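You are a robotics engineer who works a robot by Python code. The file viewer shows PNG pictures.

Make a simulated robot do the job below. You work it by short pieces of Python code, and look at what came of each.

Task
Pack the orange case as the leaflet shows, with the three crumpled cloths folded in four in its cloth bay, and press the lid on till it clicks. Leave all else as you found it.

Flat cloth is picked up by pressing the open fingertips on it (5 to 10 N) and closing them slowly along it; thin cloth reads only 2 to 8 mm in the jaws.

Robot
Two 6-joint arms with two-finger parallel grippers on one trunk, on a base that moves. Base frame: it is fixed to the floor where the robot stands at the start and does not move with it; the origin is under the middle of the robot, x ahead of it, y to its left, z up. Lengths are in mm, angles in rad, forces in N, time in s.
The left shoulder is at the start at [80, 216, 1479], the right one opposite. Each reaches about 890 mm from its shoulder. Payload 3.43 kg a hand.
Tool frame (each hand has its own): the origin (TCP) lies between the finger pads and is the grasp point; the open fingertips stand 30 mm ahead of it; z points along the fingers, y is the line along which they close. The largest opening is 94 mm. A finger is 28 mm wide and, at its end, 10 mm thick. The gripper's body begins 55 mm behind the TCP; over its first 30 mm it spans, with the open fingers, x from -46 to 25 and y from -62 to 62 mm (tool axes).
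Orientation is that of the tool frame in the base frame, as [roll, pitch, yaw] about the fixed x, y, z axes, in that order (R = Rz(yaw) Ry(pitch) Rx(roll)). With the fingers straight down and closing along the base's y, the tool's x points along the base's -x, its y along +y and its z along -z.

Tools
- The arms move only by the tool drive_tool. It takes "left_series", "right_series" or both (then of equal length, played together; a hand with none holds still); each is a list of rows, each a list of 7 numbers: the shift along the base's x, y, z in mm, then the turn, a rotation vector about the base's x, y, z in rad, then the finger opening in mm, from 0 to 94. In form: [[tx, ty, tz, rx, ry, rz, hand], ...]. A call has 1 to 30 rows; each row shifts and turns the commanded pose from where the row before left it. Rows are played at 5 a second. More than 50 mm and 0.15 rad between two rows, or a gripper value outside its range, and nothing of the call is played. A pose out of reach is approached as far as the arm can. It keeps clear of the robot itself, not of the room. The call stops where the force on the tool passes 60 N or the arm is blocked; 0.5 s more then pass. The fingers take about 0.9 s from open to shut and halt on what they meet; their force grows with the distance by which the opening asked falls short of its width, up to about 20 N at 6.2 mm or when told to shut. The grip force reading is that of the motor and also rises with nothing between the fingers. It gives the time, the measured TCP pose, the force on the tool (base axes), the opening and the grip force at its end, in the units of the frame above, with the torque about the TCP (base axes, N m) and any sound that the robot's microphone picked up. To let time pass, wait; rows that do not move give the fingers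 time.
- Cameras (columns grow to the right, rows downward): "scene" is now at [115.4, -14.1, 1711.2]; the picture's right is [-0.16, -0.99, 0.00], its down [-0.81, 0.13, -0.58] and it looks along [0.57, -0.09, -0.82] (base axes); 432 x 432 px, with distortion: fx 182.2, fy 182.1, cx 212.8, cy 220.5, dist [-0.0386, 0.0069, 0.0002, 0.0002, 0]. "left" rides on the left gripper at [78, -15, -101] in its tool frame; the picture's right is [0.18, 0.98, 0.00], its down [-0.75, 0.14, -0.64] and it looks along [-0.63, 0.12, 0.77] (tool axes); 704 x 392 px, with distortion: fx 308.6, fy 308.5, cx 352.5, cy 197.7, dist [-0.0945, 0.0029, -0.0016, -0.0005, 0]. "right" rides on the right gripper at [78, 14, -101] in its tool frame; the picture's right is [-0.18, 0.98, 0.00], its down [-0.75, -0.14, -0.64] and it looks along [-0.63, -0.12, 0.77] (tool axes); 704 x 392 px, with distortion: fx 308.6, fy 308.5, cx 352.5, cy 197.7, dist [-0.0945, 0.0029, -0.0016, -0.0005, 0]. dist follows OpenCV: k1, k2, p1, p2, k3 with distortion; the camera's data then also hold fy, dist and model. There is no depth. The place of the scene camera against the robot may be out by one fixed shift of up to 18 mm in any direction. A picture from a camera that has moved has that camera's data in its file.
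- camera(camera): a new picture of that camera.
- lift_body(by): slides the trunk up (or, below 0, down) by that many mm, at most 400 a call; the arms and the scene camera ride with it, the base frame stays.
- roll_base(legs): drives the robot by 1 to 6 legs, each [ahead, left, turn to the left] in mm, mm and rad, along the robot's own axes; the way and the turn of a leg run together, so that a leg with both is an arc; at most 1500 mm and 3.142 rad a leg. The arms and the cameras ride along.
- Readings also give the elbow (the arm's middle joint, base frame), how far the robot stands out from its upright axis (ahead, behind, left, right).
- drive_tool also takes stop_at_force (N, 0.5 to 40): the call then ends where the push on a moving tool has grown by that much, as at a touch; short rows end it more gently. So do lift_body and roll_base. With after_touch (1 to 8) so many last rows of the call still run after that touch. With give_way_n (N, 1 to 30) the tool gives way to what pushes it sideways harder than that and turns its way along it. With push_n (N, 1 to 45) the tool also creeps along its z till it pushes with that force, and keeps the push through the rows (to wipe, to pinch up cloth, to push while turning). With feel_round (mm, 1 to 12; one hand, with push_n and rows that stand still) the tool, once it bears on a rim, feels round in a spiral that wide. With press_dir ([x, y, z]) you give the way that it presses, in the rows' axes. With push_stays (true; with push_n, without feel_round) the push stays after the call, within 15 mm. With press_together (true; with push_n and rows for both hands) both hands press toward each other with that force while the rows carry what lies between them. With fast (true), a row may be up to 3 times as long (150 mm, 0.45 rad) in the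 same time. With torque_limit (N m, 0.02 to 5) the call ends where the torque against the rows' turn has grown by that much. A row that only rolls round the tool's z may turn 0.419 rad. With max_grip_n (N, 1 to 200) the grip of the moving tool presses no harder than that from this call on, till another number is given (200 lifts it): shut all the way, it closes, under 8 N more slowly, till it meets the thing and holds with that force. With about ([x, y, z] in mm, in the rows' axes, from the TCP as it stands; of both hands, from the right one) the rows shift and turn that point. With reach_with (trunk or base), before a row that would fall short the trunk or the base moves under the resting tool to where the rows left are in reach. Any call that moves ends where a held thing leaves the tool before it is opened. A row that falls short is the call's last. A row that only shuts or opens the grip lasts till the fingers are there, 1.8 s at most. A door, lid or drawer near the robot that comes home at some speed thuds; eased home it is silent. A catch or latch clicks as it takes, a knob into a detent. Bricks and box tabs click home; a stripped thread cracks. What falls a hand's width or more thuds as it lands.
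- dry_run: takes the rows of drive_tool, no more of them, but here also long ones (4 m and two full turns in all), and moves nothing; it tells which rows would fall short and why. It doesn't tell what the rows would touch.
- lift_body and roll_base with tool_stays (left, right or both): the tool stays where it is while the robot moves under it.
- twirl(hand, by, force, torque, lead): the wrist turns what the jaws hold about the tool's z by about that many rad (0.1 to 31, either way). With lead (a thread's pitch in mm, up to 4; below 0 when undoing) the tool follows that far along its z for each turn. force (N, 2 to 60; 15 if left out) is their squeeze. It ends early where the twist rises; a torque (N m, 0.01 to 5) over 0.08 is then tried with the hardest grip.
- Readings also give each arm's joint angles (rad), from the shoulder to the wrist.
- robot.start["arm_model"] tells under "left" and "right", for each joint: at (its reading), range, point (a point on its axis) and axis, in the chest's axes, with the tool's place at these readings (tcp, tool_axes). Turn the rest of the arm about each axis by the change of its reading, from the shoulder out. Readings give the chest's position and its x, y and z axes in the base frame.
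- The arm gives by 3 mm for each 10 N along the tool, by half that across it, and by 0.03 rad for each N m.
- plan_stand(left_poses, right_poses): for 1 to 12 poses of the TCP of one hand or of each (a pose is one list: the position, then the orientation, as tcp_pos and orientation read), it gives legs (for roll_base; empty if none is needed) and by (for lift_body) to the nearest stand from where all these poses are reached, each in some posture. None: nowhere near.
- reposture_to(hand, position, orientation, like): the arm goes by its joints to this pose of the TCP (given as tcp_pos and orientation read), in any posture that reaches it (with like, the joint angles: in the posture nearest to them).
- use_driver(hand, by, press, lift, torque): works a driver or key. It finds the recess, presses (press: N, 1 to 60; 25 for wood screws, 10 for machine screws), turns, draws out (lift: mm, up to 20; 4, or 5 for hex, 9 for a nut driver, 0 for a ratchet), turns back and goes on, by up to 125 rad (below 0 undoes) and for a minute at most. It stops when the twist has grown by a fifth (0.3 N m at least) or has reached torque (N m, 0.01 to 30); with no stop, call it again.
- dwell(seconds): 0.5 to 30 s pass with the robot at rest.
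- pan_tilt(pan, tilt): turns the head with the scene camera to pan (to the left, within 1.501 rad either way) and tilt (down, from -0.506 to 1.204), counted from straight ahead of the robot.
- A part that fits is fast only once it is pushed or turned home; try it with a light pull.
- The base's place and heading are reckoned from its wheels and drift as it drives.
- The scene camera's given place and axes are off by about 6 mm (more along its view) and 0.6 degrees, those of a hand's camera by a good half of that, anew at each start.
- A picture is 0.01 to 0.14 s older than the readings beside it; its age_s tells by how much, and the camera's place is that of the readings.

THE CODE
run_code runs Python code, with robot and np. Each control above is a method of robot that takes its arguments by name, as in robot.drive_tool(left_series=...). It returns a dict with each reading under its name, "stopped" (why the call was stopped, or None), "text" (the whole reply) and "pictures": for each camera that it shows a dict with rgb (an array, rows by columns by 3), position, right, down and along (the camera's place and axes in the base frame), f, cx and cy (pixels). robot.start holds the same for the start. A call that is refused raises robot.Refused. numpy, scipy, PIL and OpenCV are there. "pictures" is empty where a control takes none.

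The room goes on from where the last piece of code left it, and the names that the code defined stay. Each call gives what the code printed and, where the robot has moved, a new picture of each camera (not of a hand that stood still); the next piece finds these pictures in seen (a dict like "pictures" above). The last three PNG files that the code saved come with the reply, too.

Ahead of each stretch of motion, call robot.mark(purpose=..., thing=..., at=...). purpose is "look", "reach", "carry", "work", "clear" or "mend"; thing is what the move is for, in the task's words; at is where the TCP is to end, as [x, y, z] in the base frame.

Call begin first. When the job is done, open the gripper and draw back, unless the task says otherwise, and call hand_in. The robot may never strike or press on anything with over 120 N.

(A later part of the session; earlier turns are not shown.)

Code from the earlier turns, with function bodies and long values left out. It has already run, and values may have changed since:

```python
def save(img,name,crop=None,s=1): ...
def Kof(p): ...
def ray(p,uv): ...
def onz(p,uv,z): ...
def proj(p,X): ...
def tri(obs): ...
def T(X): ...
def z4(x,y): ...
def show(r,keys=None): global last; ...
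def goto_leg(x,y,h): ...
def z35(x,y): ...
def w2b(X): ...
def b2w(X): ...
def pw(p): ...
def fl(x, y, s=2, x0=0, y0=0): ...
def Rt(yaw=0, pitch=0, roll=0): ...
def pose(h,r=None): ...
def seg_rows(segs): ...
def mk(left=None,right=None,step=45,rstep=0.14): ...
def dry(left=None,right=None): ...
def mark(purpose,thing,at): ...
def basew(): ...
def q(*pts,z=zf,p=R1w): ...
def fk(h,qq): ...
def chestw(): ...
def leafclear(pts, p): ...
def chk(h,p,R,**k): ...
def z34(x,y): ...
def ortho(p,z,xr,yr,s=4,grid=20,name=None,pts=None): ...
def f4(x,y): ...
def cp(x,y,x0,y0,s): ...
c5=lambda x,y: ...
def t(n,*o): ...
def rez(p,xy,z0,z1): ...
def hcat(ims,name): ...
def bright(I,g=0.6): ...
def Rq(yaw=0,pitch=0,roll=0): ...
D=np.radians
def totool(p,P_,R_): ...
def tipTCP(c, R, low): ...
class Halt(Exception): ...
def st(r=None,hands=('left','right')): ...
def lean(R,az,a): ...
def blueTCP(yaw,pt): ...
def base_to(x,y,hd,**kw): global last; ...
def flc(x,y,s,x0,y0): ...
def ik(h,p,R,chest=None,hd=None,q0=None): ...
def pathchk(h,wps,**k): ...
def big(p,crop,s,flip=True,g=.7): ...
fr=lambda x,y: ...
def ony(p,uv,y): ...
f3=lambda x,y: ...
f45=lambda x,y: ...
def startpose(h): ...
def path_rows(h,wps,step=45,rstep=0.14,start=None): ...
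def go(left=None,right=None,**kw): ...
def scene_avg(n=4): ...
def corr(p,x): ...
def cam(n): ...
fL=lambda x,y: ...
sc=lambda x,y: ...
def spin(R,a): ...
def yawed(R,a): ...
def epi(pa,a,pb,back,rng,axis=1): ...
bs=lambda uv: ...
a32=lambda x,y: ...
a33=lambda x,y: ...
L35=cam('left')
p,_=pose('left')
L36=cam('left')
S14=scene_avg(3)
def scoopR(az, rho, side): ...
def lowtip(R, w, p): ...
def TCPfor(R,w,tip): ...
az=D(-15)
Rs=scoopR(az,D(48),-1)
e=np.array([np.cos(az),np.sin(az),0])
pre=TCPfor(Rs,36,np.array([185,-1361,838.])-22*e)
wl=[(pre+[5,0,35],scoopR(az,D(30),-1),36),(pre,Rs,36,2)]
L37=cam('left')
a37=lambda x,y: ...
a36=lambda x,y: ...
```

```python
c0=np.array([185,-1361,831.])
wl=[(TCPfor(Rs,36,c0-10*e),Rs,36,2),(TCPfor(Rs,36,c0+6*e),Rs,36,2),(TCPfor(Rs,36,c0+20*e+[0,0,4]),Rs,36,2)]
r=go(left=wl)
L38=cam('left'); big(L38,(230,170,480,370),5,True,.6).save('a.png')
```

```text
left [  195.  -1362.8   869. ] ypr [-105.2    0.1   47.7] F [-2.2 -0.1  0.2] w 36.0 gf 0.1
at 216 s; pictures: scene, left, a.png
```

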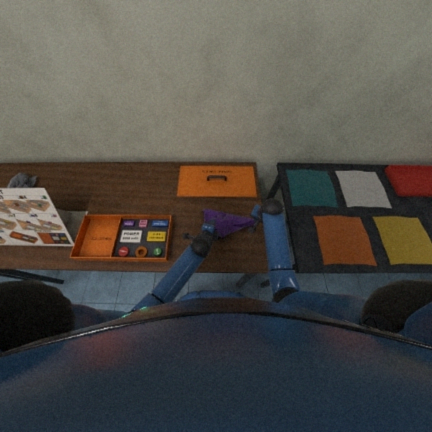

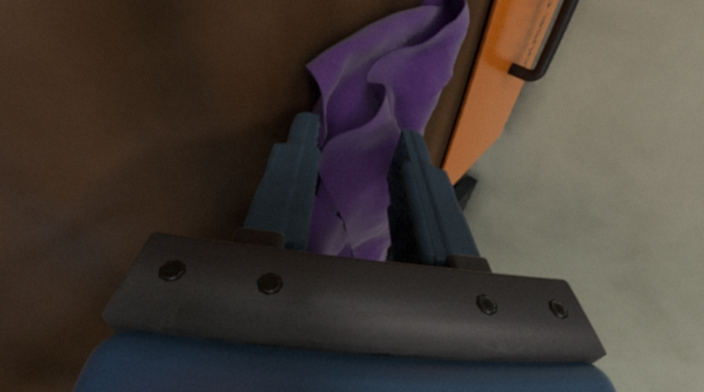

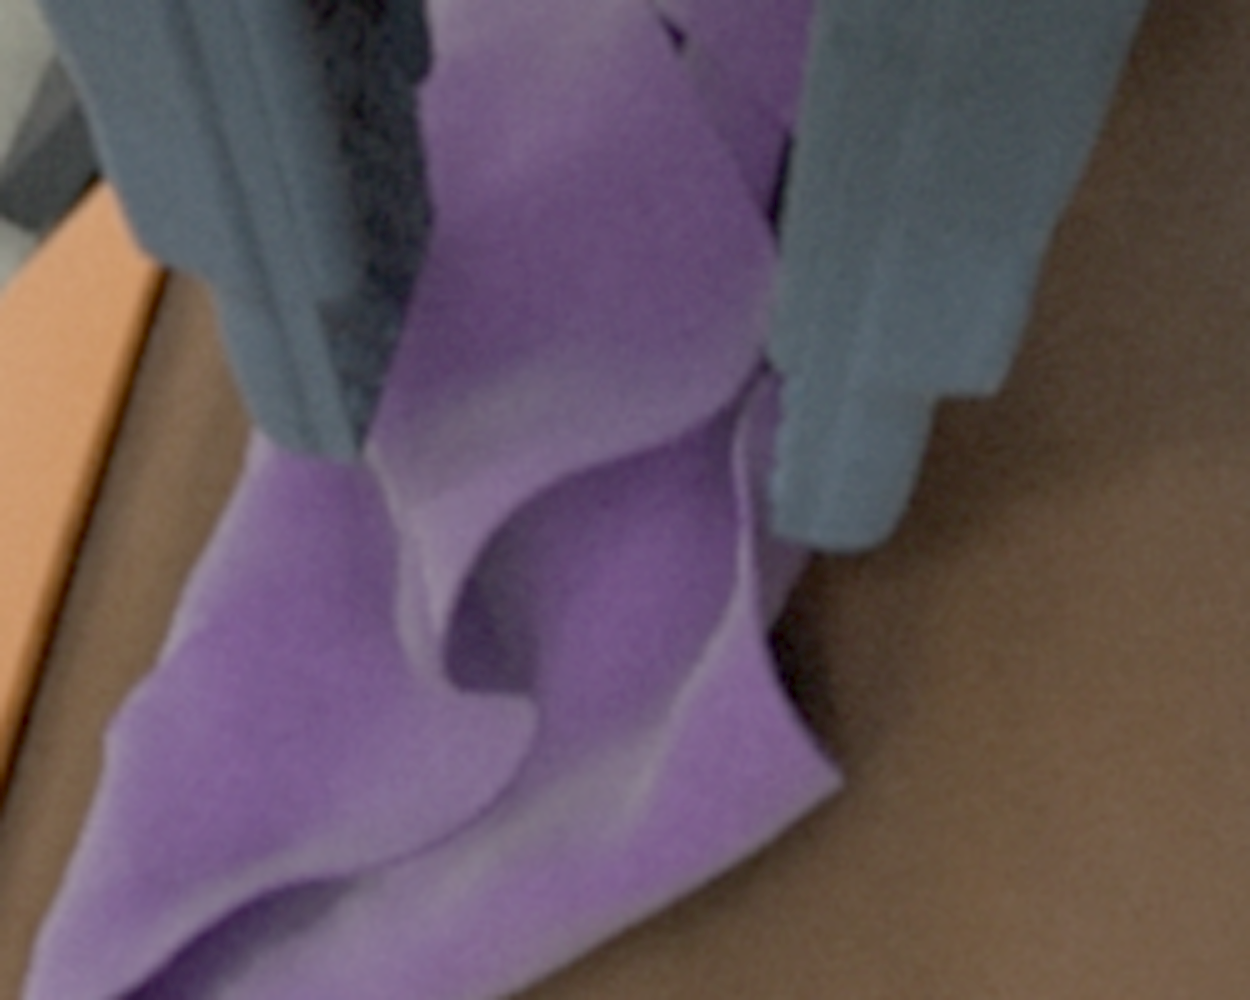

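```python
p,_=pose('left')
r=go(left=[(p+[0,0,14],Rs,36,3)])
L39=cam('left'); big(L39,(230,170,480,370),5,True,.6).save('a.png')
```

```text
left [  195.6 -1363.1   883.3] ypr [-105.2    0.1   47.8] F [-1.9 -0.1 -0.2] w 36.0 gf 0.0
at 218 s; pictures: scene, left, a.png
```

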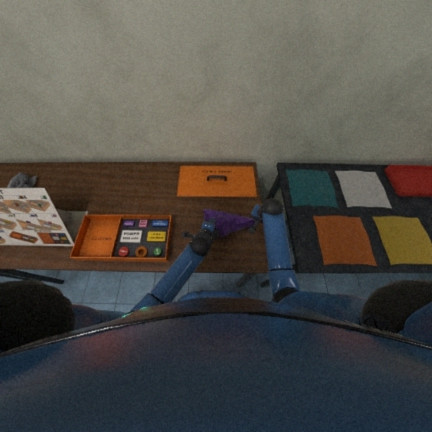

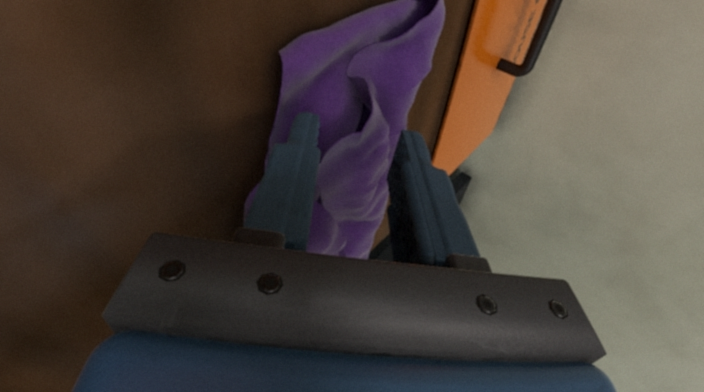

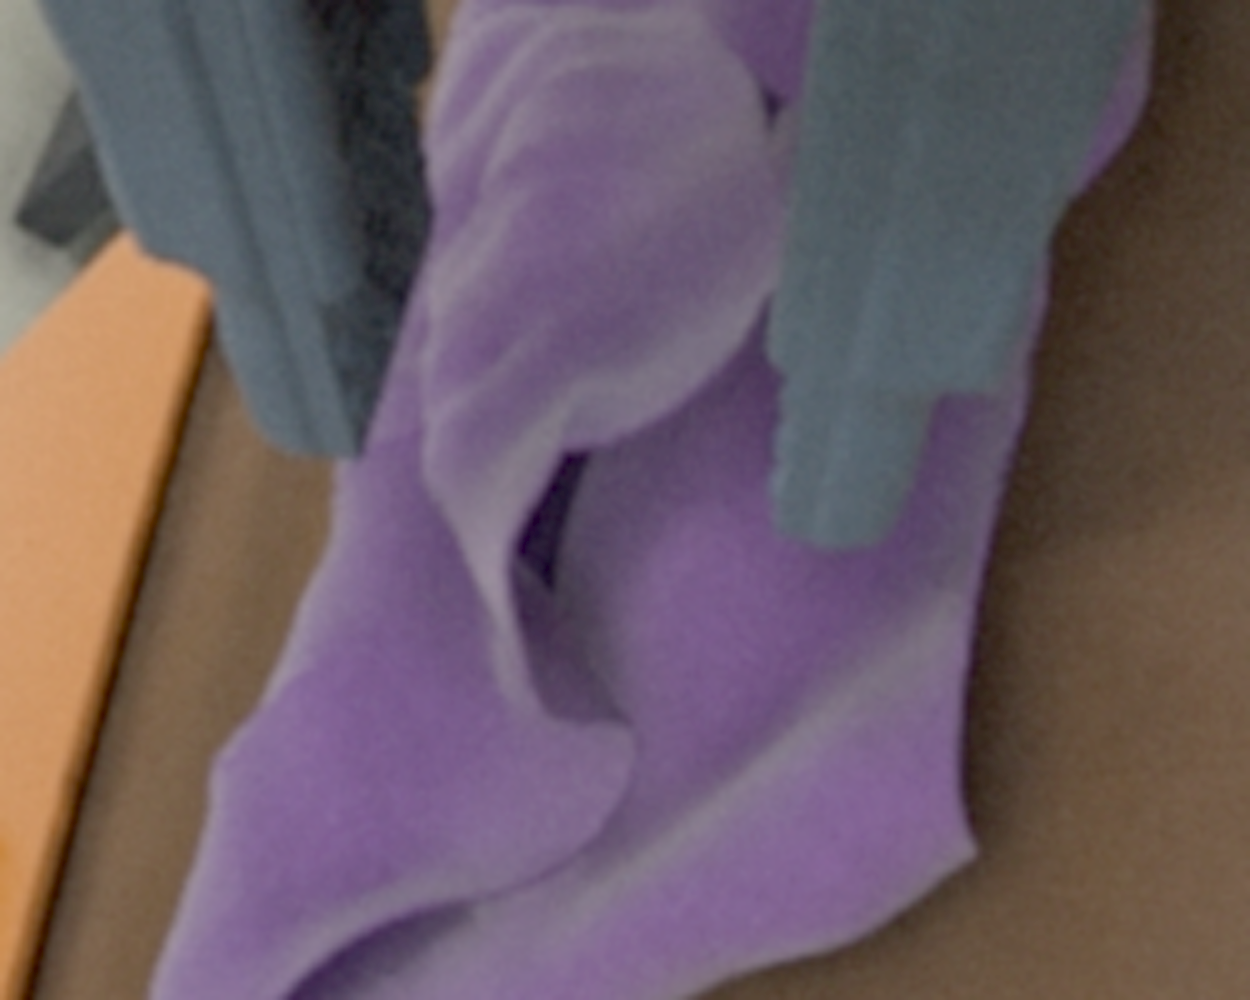

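```python
p,R=pose('left')
r=go(left=[(p-5*R[:,0]+3*e,Rs,36,1),(None,None,22),(None,None,10),(None,None,0)],max_grip_n=200)
L40=cam('left'); big(L40,(230,170,480,370),5,True,.6).save('a.png')
```

```text
left [  196.8 -1369.3   883.1] ypr [-104.7   -0.    48.2] F [-1.6  0.9  1. ] w 1.6 gf 19.6
at 219 s; pictures: scene, left, a.png
```

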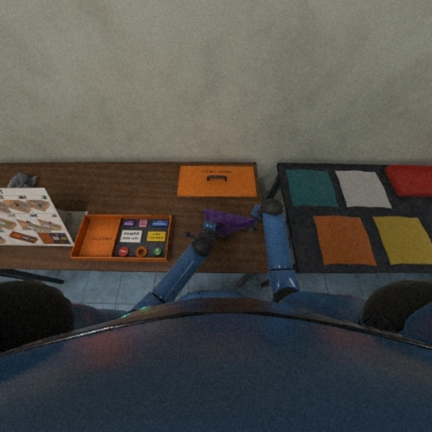

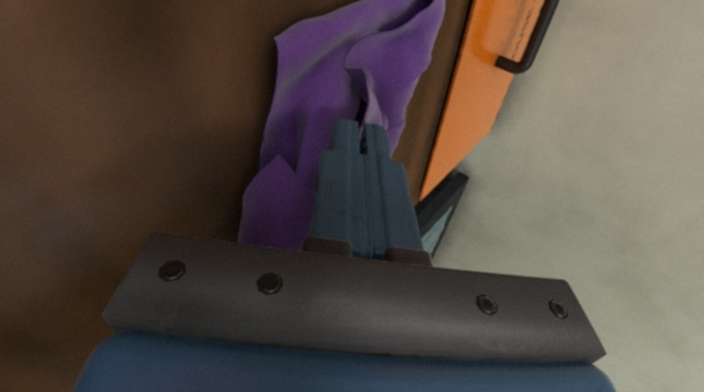

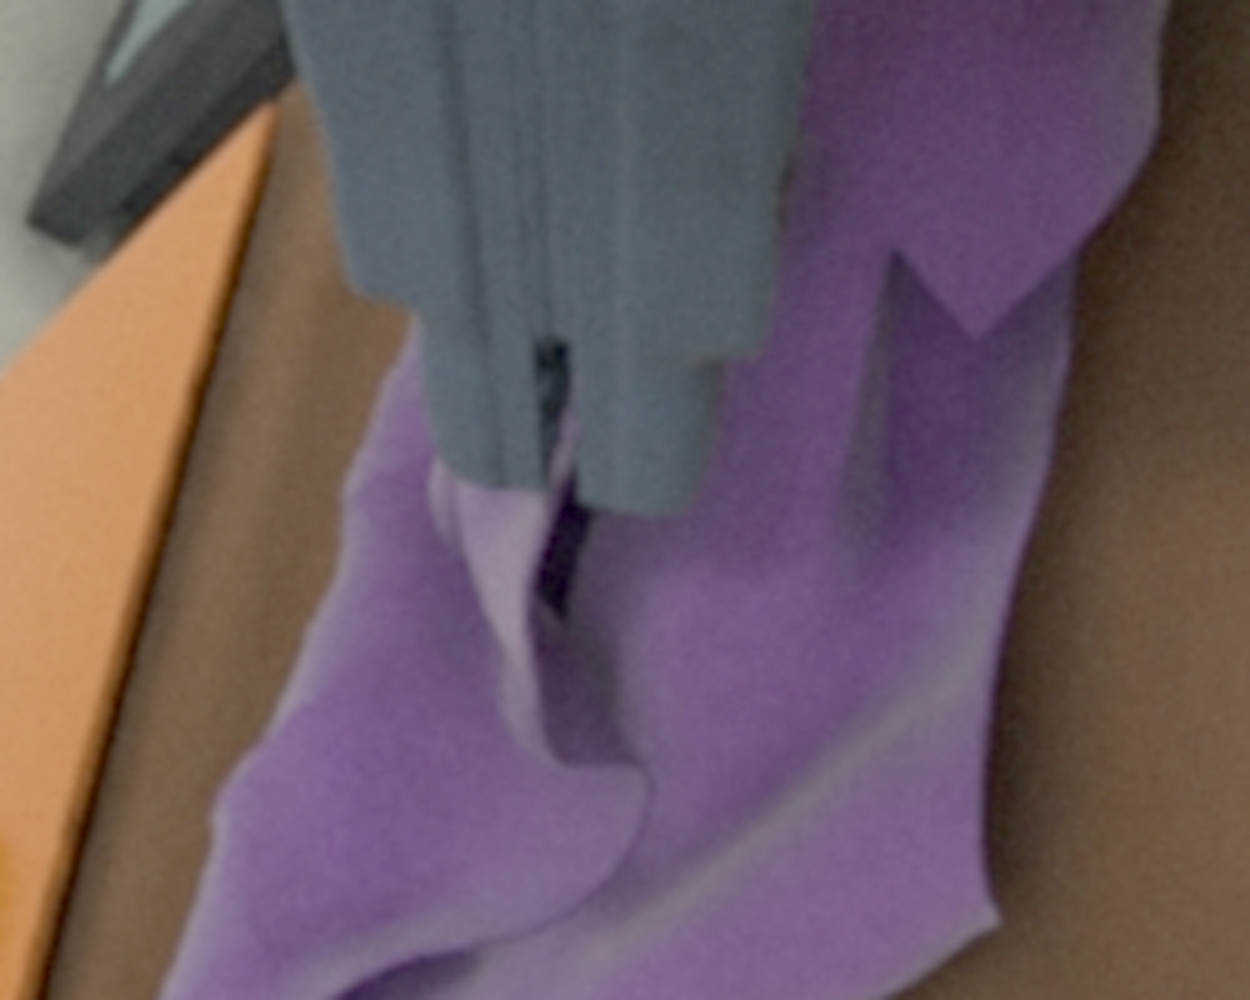

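```python
def tipOf(h): p,R=pose(h); return p+30*R[:,2]
def W(tip,R,g=0,n=1): return (np.array(tip,float)-30*R[:,2],R,g,n)
def RL(l,yaw=-90): return lean(Rq(D(yaw)),0,l)
def RR(l,yaw=90): return lean(Rq(D(yaw)),0,l)
print(tipOf('left'),tipOf('right'))
wl=[W([222,-1355,930],RL(.7,-100)),W([225,-1320,1020],RL(.62,-95)),W([225,-1297,1110],RL(.62))]
wr=[W([238,-1560,925],RR(.4,10)),W([230,-1528,1020],RR(.55,55)),W([225,-1510,1110],RR(.62))]
pathchk('left',wl);pathchk('right',wr)
mark('work','the purple cloth',[205,-1400,1135])
r=go(left=wl,right=wr,step=25)
r=robot.dwell(seconds=1.0); last=r; st()
L41=cam('left'); R41=cam('right'); S15=scene_avg(2)
big(S15,(150,130,290,260),7,False,.6).save('b.png')
```

```text
[  218.5 -1375.    863.1] [  243.  -1585.    856.5]
left [  202.7 -1355.    952.9] maxerr 0.0 leaf 590 elbowz 1074 [-0.64, -0.09, 0.0, 1.89, -0.42, -1.23, -1.08]
left [  207.6 -1320.   1044.4] maxerr 0.0 leaf 588 elbowz 1074 [-0.52, -0.02, 0.0, 2.15, -0.29, -1.57, -1.22]
left [  207.6 -1297.   1134.4] maxerr 0.0 leaf 583 elbowz 1077 [-0.46, 0.1, 0.0, 2.34, -0.27, -1.86, -1.27]
right [  226.3 -1560.    952.6] maxerr 0.0 leaf 845 elbowz 1075 [-0.1, -0.04, 0.0, 1.94, -0.04, -1.5, -0.08]
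right [  214.3 -1528.   1045.6] maxerr 0.0 leaf 813 elbowz 1075 [-0.22, -0.06, 0.0, 2.22, -0.11, -1.62, -0.78]
right [  207.6 -1510.   1134.4] maxerr 0.0 leaf 798 elbowz 1075 [-0.29, 0.06, 0.0, 2.4, -0.18, -1.85, -1.38]
  left [  207.8 -1296.4  1134.7] ypr [-90.2  -0.2  35.5] F [-0.4  1.8 -0.8] w 1.6 gf 19.9
  right [  208.6 -1509.8  1134.7] ypr [ 89.6   0.1 -35.7] F [0.1 0.6 0.2] w 1.0 gf 19.6
  left [  207.9 -1296.7  1134.3] ypr [-90.2  -0.3  35.5] F [-0.3  1.8 -0.8] w 1.6 gf 19.8
  right [  208.7 -1510.1  1134.2] ypr [ 89.6   0.1 -35.7] F [0.  0.5 0.2] w 1.0 gf 19.8
at 225 s; pictures: scene, right, left, b.png
```

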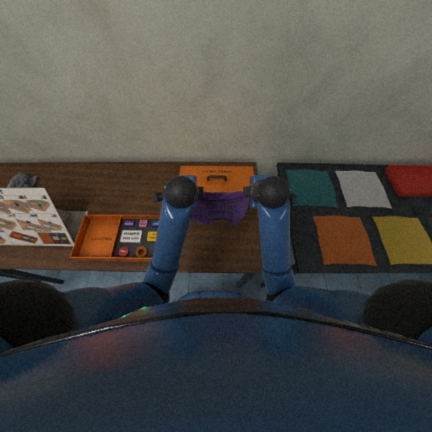

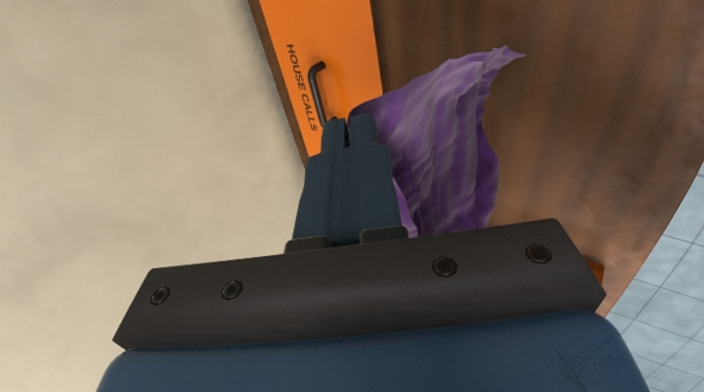

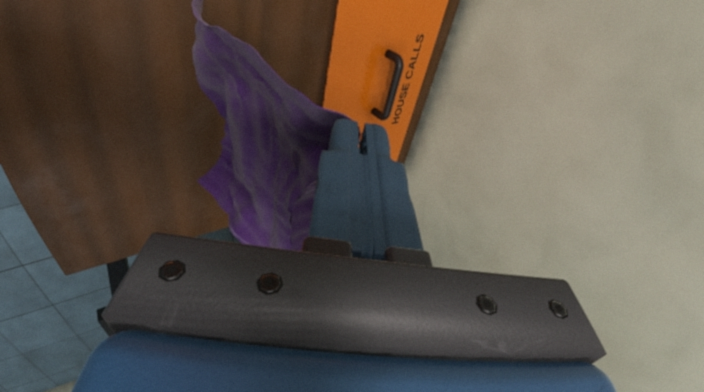

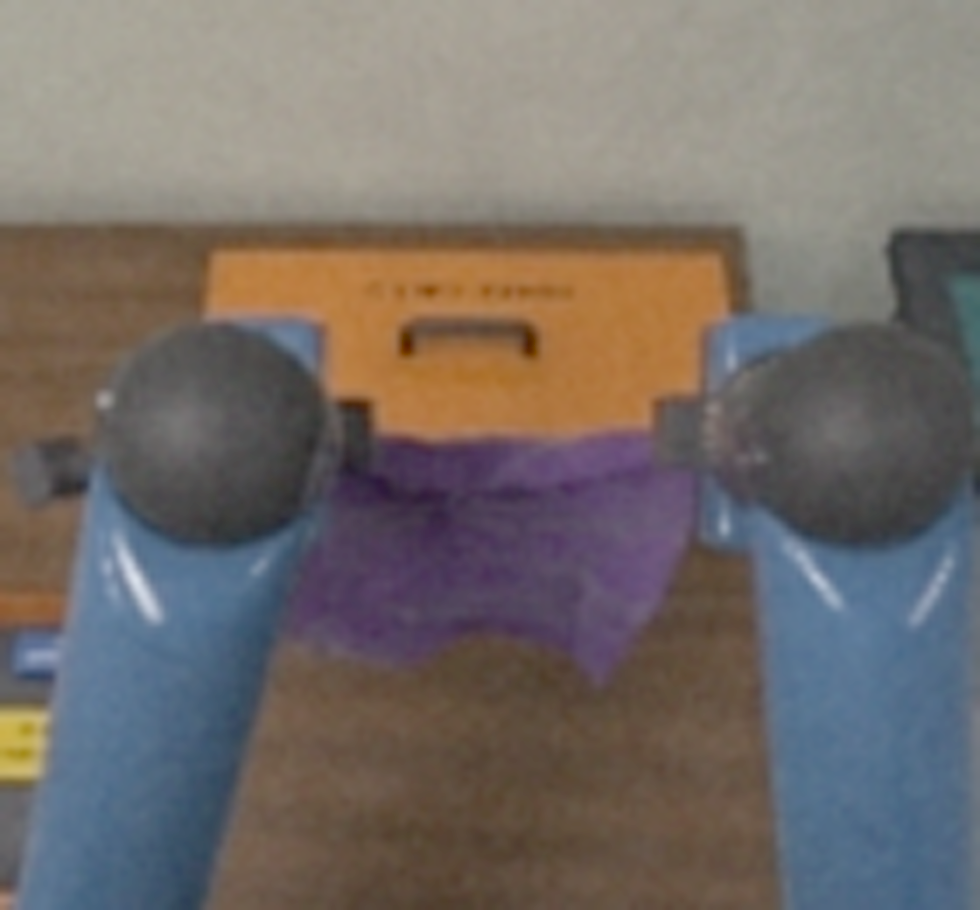

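```python
r=go(left=[W([225,-1292,1110],RL(.62),0,2)],right=[W([225,-1515,1110],RR(.62),0,2)])
r=robot.dwell(seconds=0.6); last=r; st()
L41=cam('left'); R41=cam('right'); S15=scene_avg(2)
big(S15,(150,130,290,260),7,False,.6).save('b.png')
hcat([big(L41,(340,130,540,392),3.5,True,.6),big(R41,(150,130,370,392),3.5,True,.6)],'a.png')
```

```text
left [  207.3 -1291.7  1134.9] ypr [-90.2   0.2  35.5] F [-1.4  1.  -1. ] w 1.6 gf 19.7
  right [  207.  -1515.1  1134.7] ypr [ 90.2   0.2 -35.7] F [0.4 2.3 1.2] w 1.0 gf 20.4
  left [  207.6 -1291.8  1134.4] ypr [-90.2   0.2  35.5] F [-1.4  1.  -0.9] w 1.6 gf 19.9
  right [  207.2 -1515.2  1134.4] ypr [ 90.2   0.2 -35.7] F [0.3 2.3 1.2] w 1.0 gf 19.9
at 227 s; pictures: scene, right, left, b.png, a.png
```

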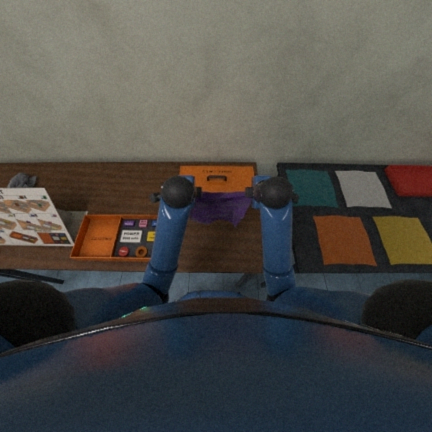

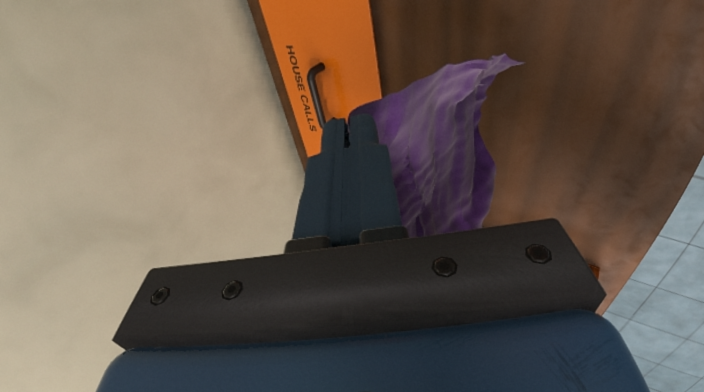

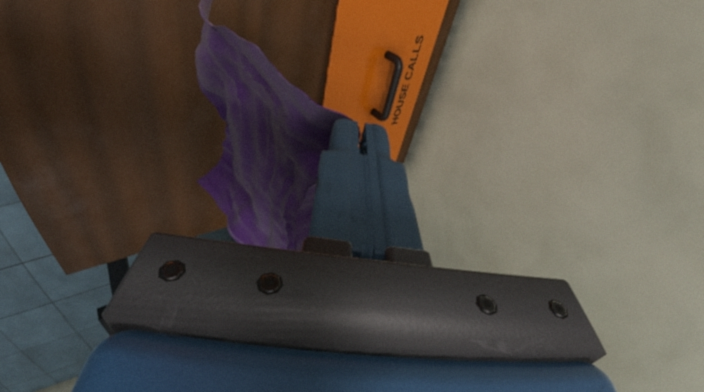

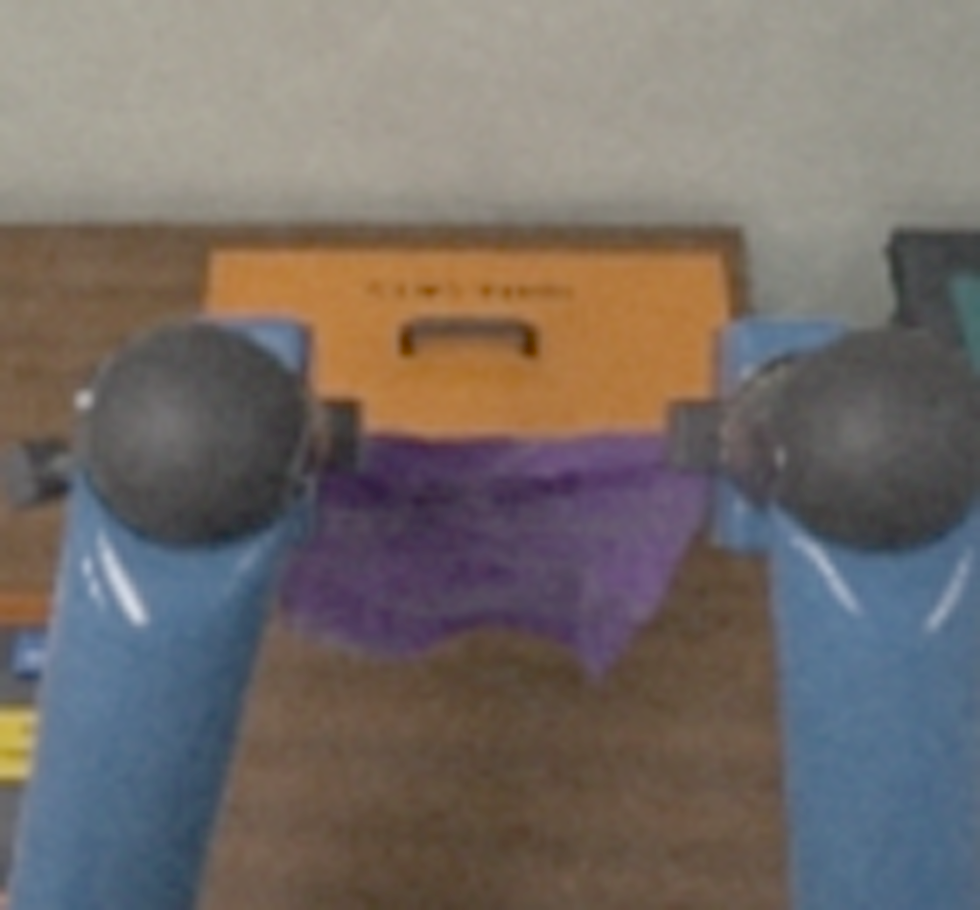

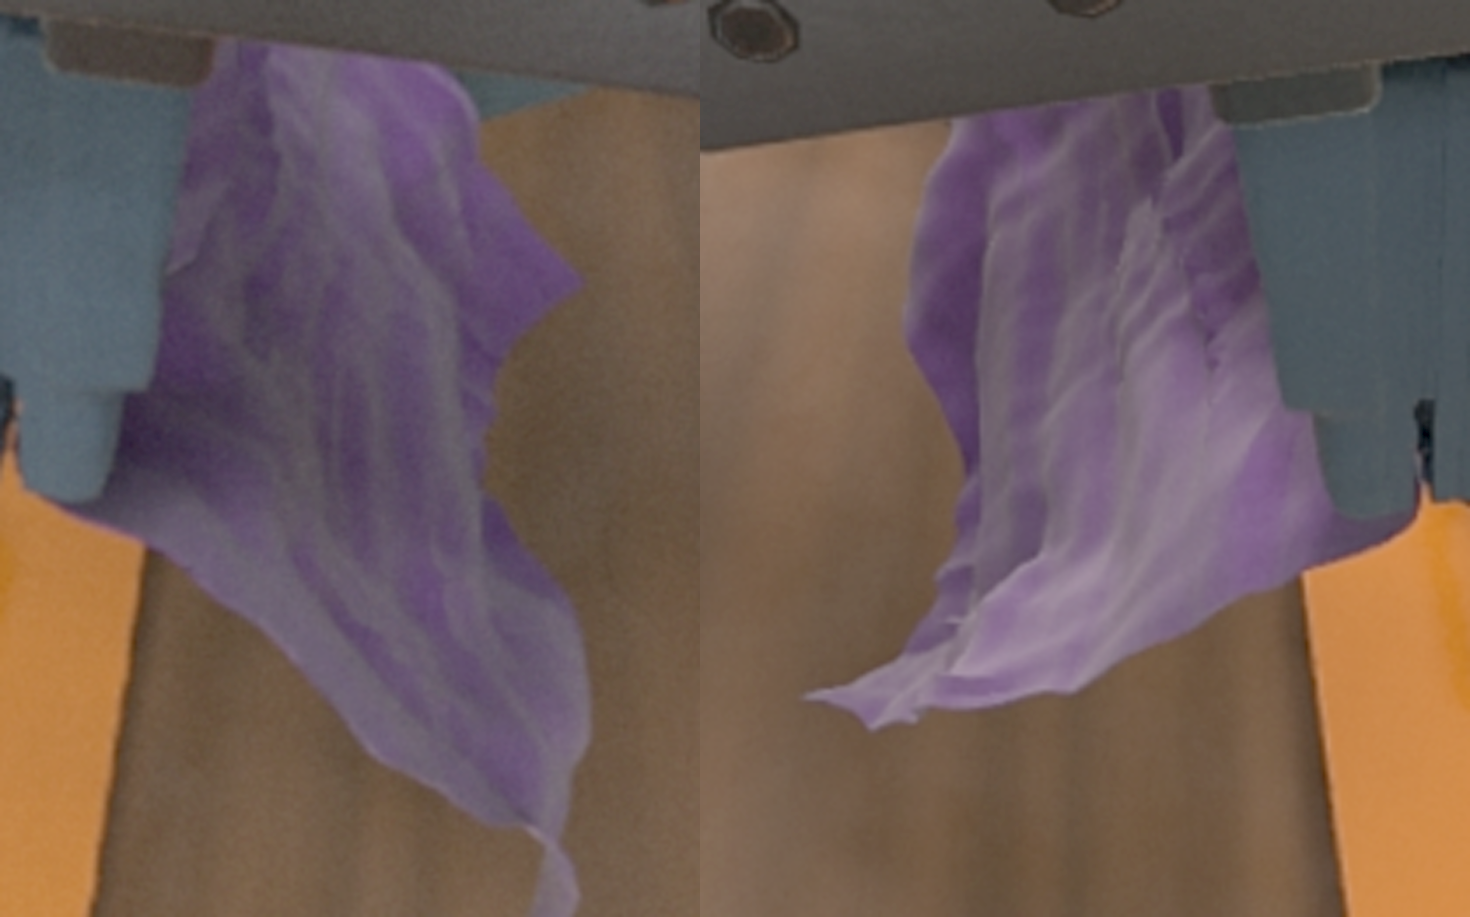

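```python
t('BR',(L41,fl(582,280,3.5,340,130)),(R41,fl(105,697,3.5,150,130)))
def both(pts,yl,yr,step=20,**kw):
    wl=[W([x,yl,z],RL(l)) for x,z,l in pts]; wr=[W([x,yr,z],RR(l)) for x,z,l in pts]
    return go(left=wl,right=wr,step=step,**kw)
mark('work','the purple cloth',[270,-1400,925])
r=both([(160,1095,.55),(95,1068,.45),(90,1052,.45),(130,1030,.42),(285,900,.35)],-1292,-1515,step=16)
L42=cam('left'); R42=cam('right'); S16=scene_avg(3)
hcat([bright(ortho(x,824,(60,340),(-1560,-1250),s=2.4,grid=20)) for x in (L42,R42)],'a.png')
bright(ortho(S16,824,(40,340),(-1560,-1250),s=2.4,grid=20)).save('b.png')
```

```text
BR [  193.5 -1478.9   870.4] [1.3 1.3]
Traceback (most recent call last):
  File "code92", line 7, in <module>
    r=both([(160,1095,.55),(95,1068,.45),(90,1052,.45),(130,1030,.42),(285,900,.35)],-1292,-1515,step=16)
  File "code92", line 5, in both
    return go(left=wl,right=wr,step=step,**kw)
  File "code70", line 19, in go
    try: return _go(left,right,**kw)
                ~~~^^^^^^^^^^^^^^^^^
  File "code32", line 13, in go
    if not tx.startswith('every row is in reach'): raise Halt('DRY: '+tx)
                                                   ^^^^^^^^^^^^^^^^^^^^^^
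Halt: DRY: right hand would fall short: row 8, 9, 10 (row 8: joint 3 at its end (1 is at the shoulder); short by 15.0 mm and 0.017 rad; another posture of the arm reaches the last pose; with reach_with the robot looks for a place from which the rows are in reach)
at 227 s; pictures: scene
```

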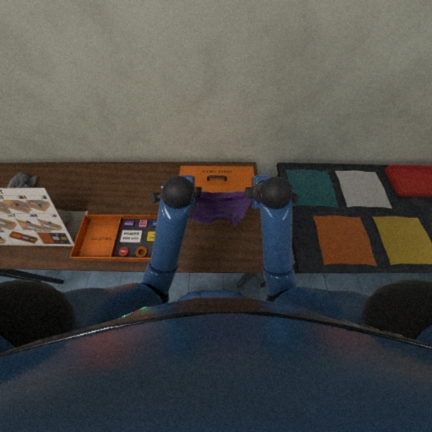

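```python
r=both([(175,1095,.55),(130,1075,.45),(128,1060,.42),(165,1038,.42),(320,905,.35)],-1292,-1515,step=16)
L42=cam('left'); R42=cam('right'); S16=scene_avg(3)
hcat([bright(ortho(x,824,(60,360),(-1560,-1250),s=2.4,grid=20)) for x in (L42,R42)],'a.png')
bright(ortho(S16,824,(40,360),(-1560,-1250),s=2.4,grid=20)).save('b.png')
```

```text
left [  309.2 -1292.9   933.4] ypr [-89.8  -0.2  20. ] F [-1.3  1.3 -0.2] w 1.6 gf 20.1
  right [  309.6 -1515.7   932.9] ypr [ 90.   -0.2 -20.1] F [-1.1  0.5  1.4] w 1.0 gf 20.5
at 232 s; pictures: scene, right, left, a.png, b.png
```

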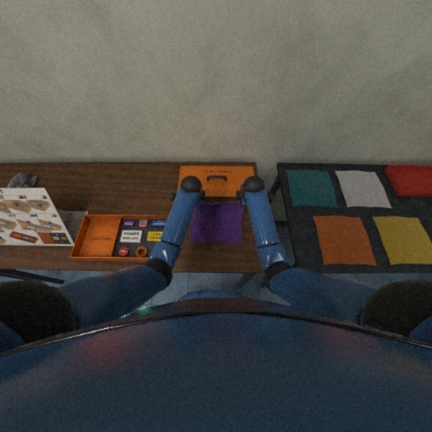

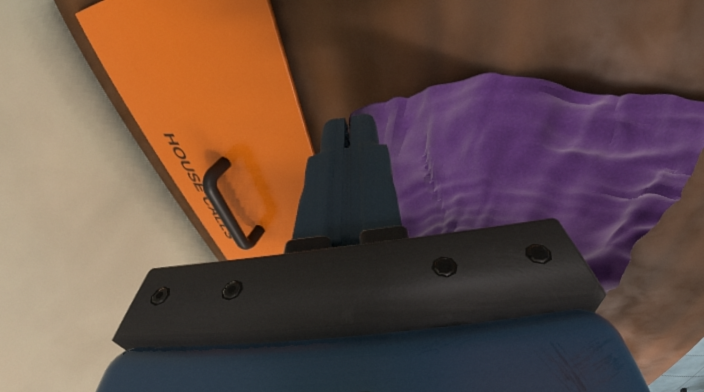

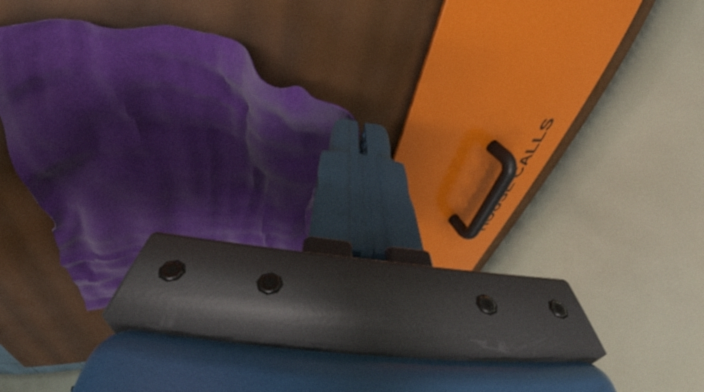

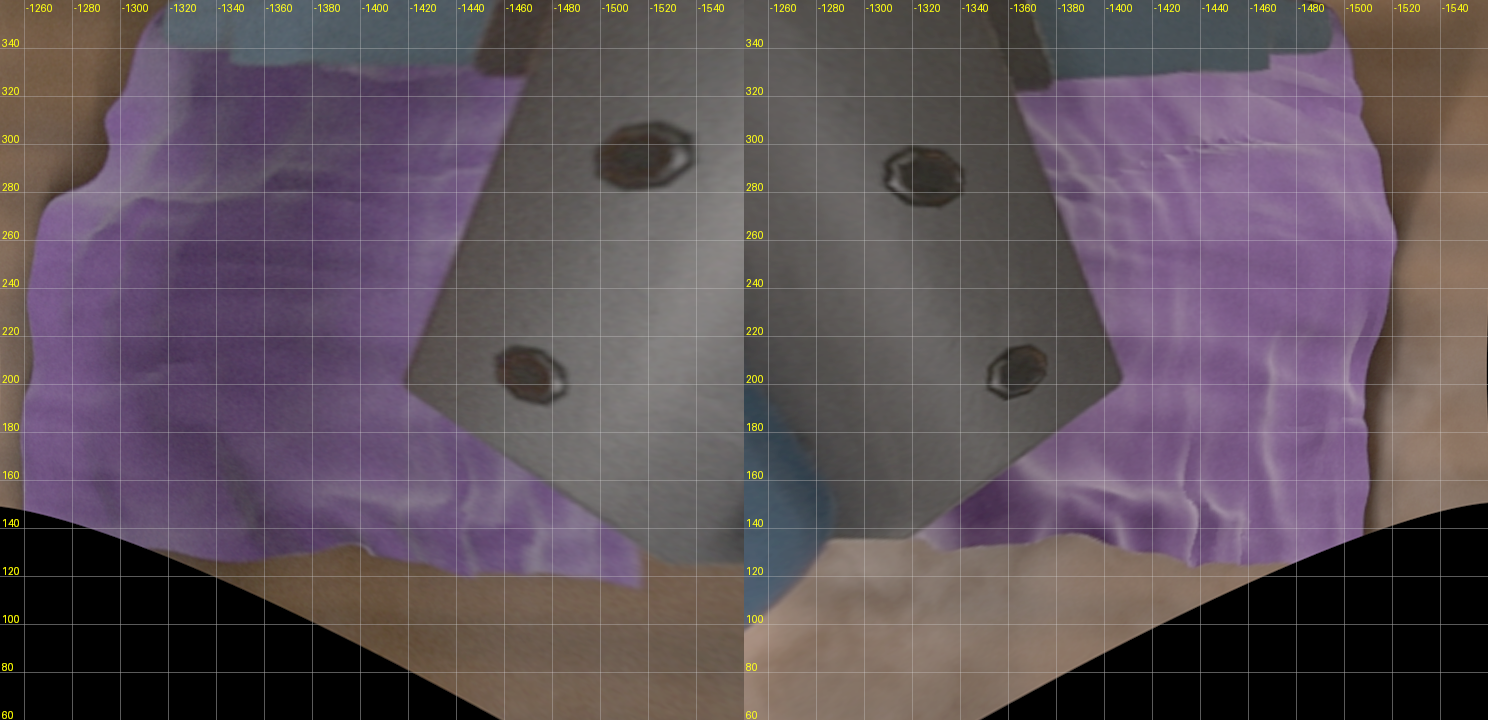

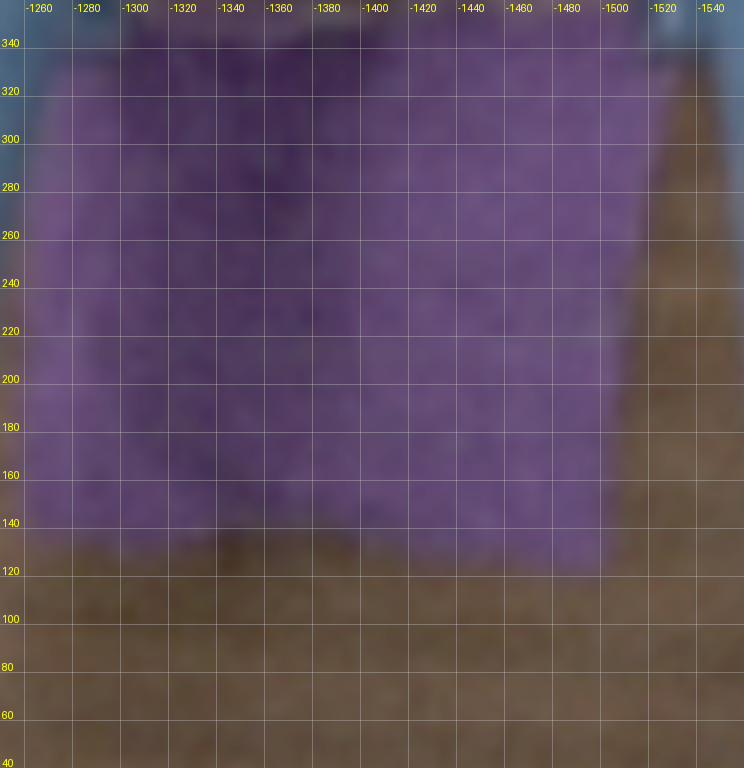

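```python
def both2(pts,step=16,**kw):
    wl=[W([x+dx,yl,z],RL(l,-90+yw)) for x,dx,yl,yr,z,l,yw in pts]; wr=[W([x-dx,yr,z],RR(l,90+yw)) for x,dx,yl,yr,z,l,yw in pts]
    return go(left=wl,right=wr,step=step,**kw)
mark('work','the purple cloth',[120,-1385,860])
r=both2([(280,1,-1287,-1509,925,.45,0),(222,3,-1280,-1502,915,.6,0),(178,5,-1275,-1497,882,.72,0),(150,6,-1274,-1496,850,.8,0)])
L43=cam('left'); R43=cam('right'); S17=scene_avg(3)
hcat([bright(ortho(L43,824,(90,290),(-1380,-1230),s=4,grid=10)),bright(ortho(R43,823,(90,290),(-1540,-1390),s=4,grid=10))],'a.png')
big(S17,(170,190,270,270),10,False,.6).save('b.png')
```

```text
left [  134.5 -1274.2   870. ] ypr [-89.9  -0.   45.7] F [-0.8  1.4  0.5] w 1.6 gf 20.3
  right [  122.  -1496.3   871.5] ypr [ 90.    0.1 -45.5] F [-0.1  0.7  1.7] w 1.0 gf 19.7
at 236 s; pictures: scene, right, left, a.png, b.png
```

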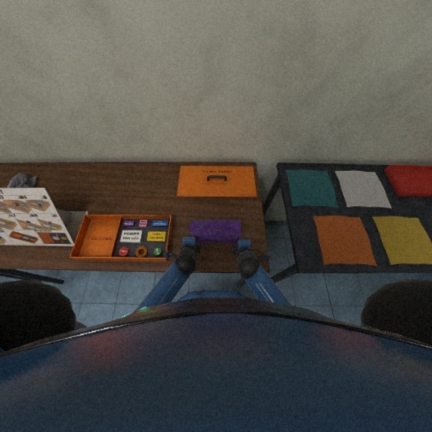

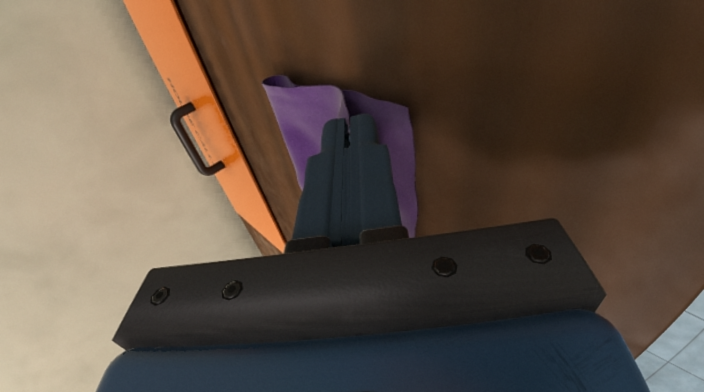

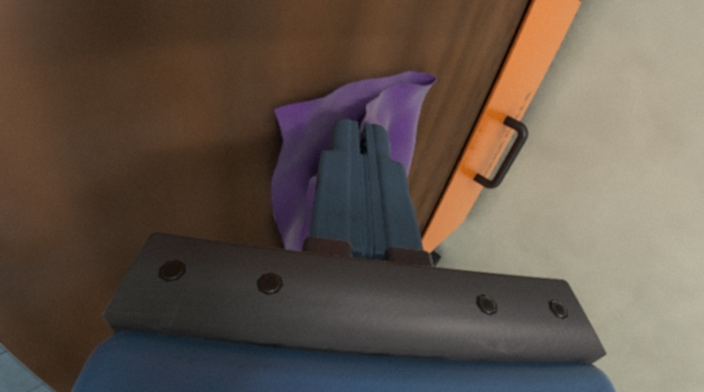

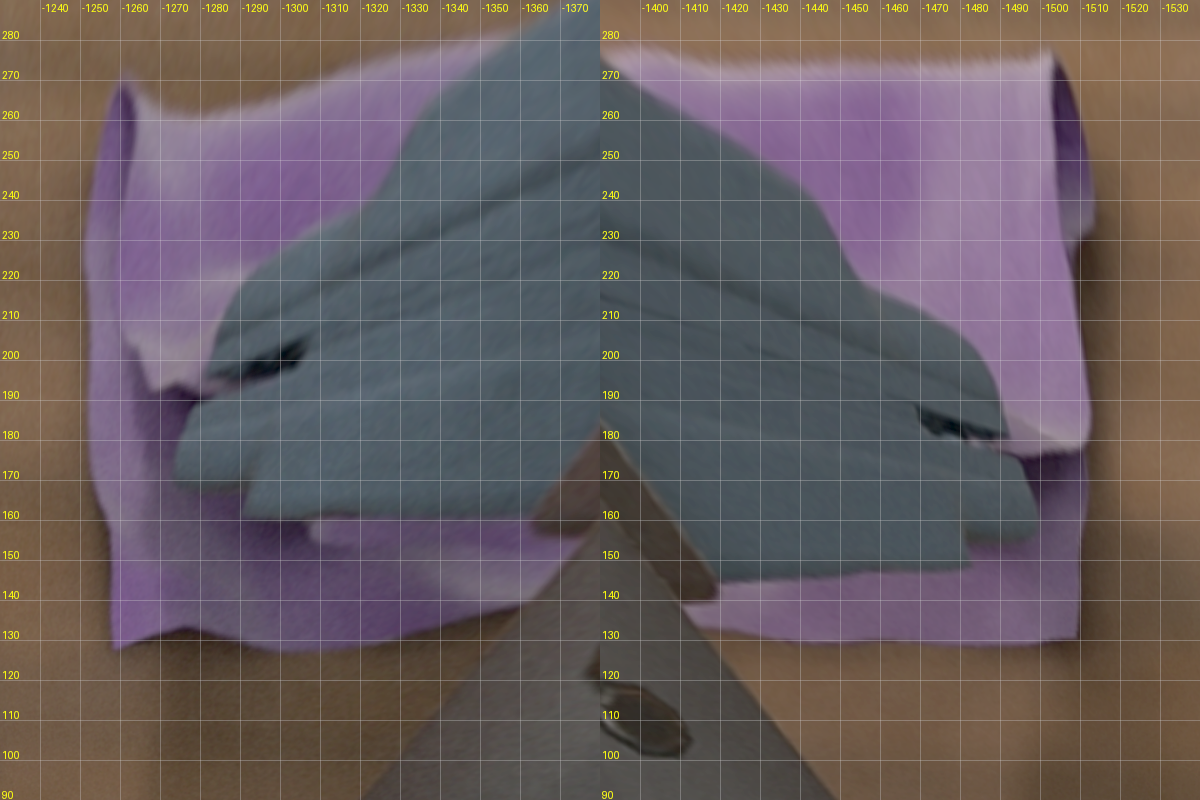

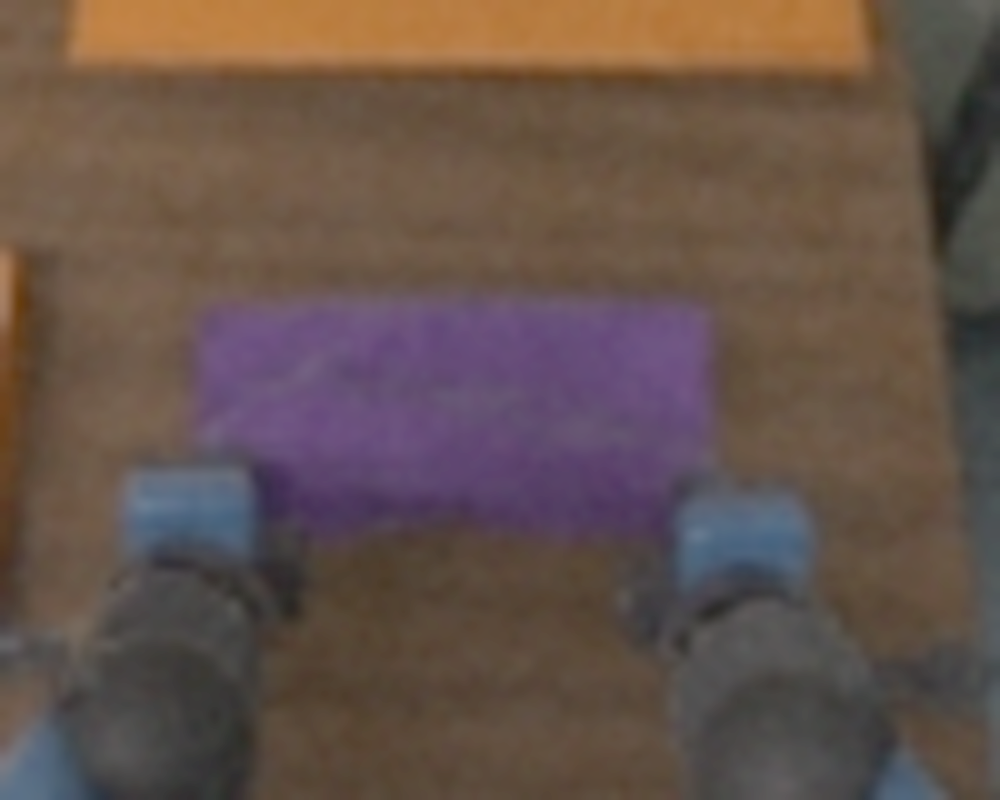

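```python
r=go(left=[W([142,-1274,837],RL(.8),0,3)],right=[W([137,-1496,837],RR(.8),0,3)],quiet=True)
mark('clear','the purple cloth',[80,-1385,900])
r=go(left=[(None,None,14,3),W([112,-1274,843],RL(.8),14,3),W([100,-1270,885],RL(.6,-70),30)],right=[(None,None,14,3),W([107,-1496,843],RR(.8),14,3),W([95,-1510,885],RR(.6,80),30)])
L44=cam('left'); R44=cam('right'); S18=scene_avg(3)
hcat([bright(ortho(L44,824,(90,290),(-1380,-1230),s=4,grid=10)),bright(ortho(R44,823,(90,290),(-1540,-1390),s=4,grid=10))],'a.png')
big(S18,(170,190,270,270),10,False,.6).save('b.png')
```

```text
left [   82.6 -1270.1   910.4] ypr [-73.3  11.2  32.8] F [-0.5  0.4 -0.9] w 29.7 gf 0.0
  right [   78.3 -1509.4   911. ] ypr [ 81.7   5.7 -33.5] F [-2.3  0.4 -0.7] w 30.0 gf 0.1
at 240 s; pictures: scene, right, left, a.png, b.png
```

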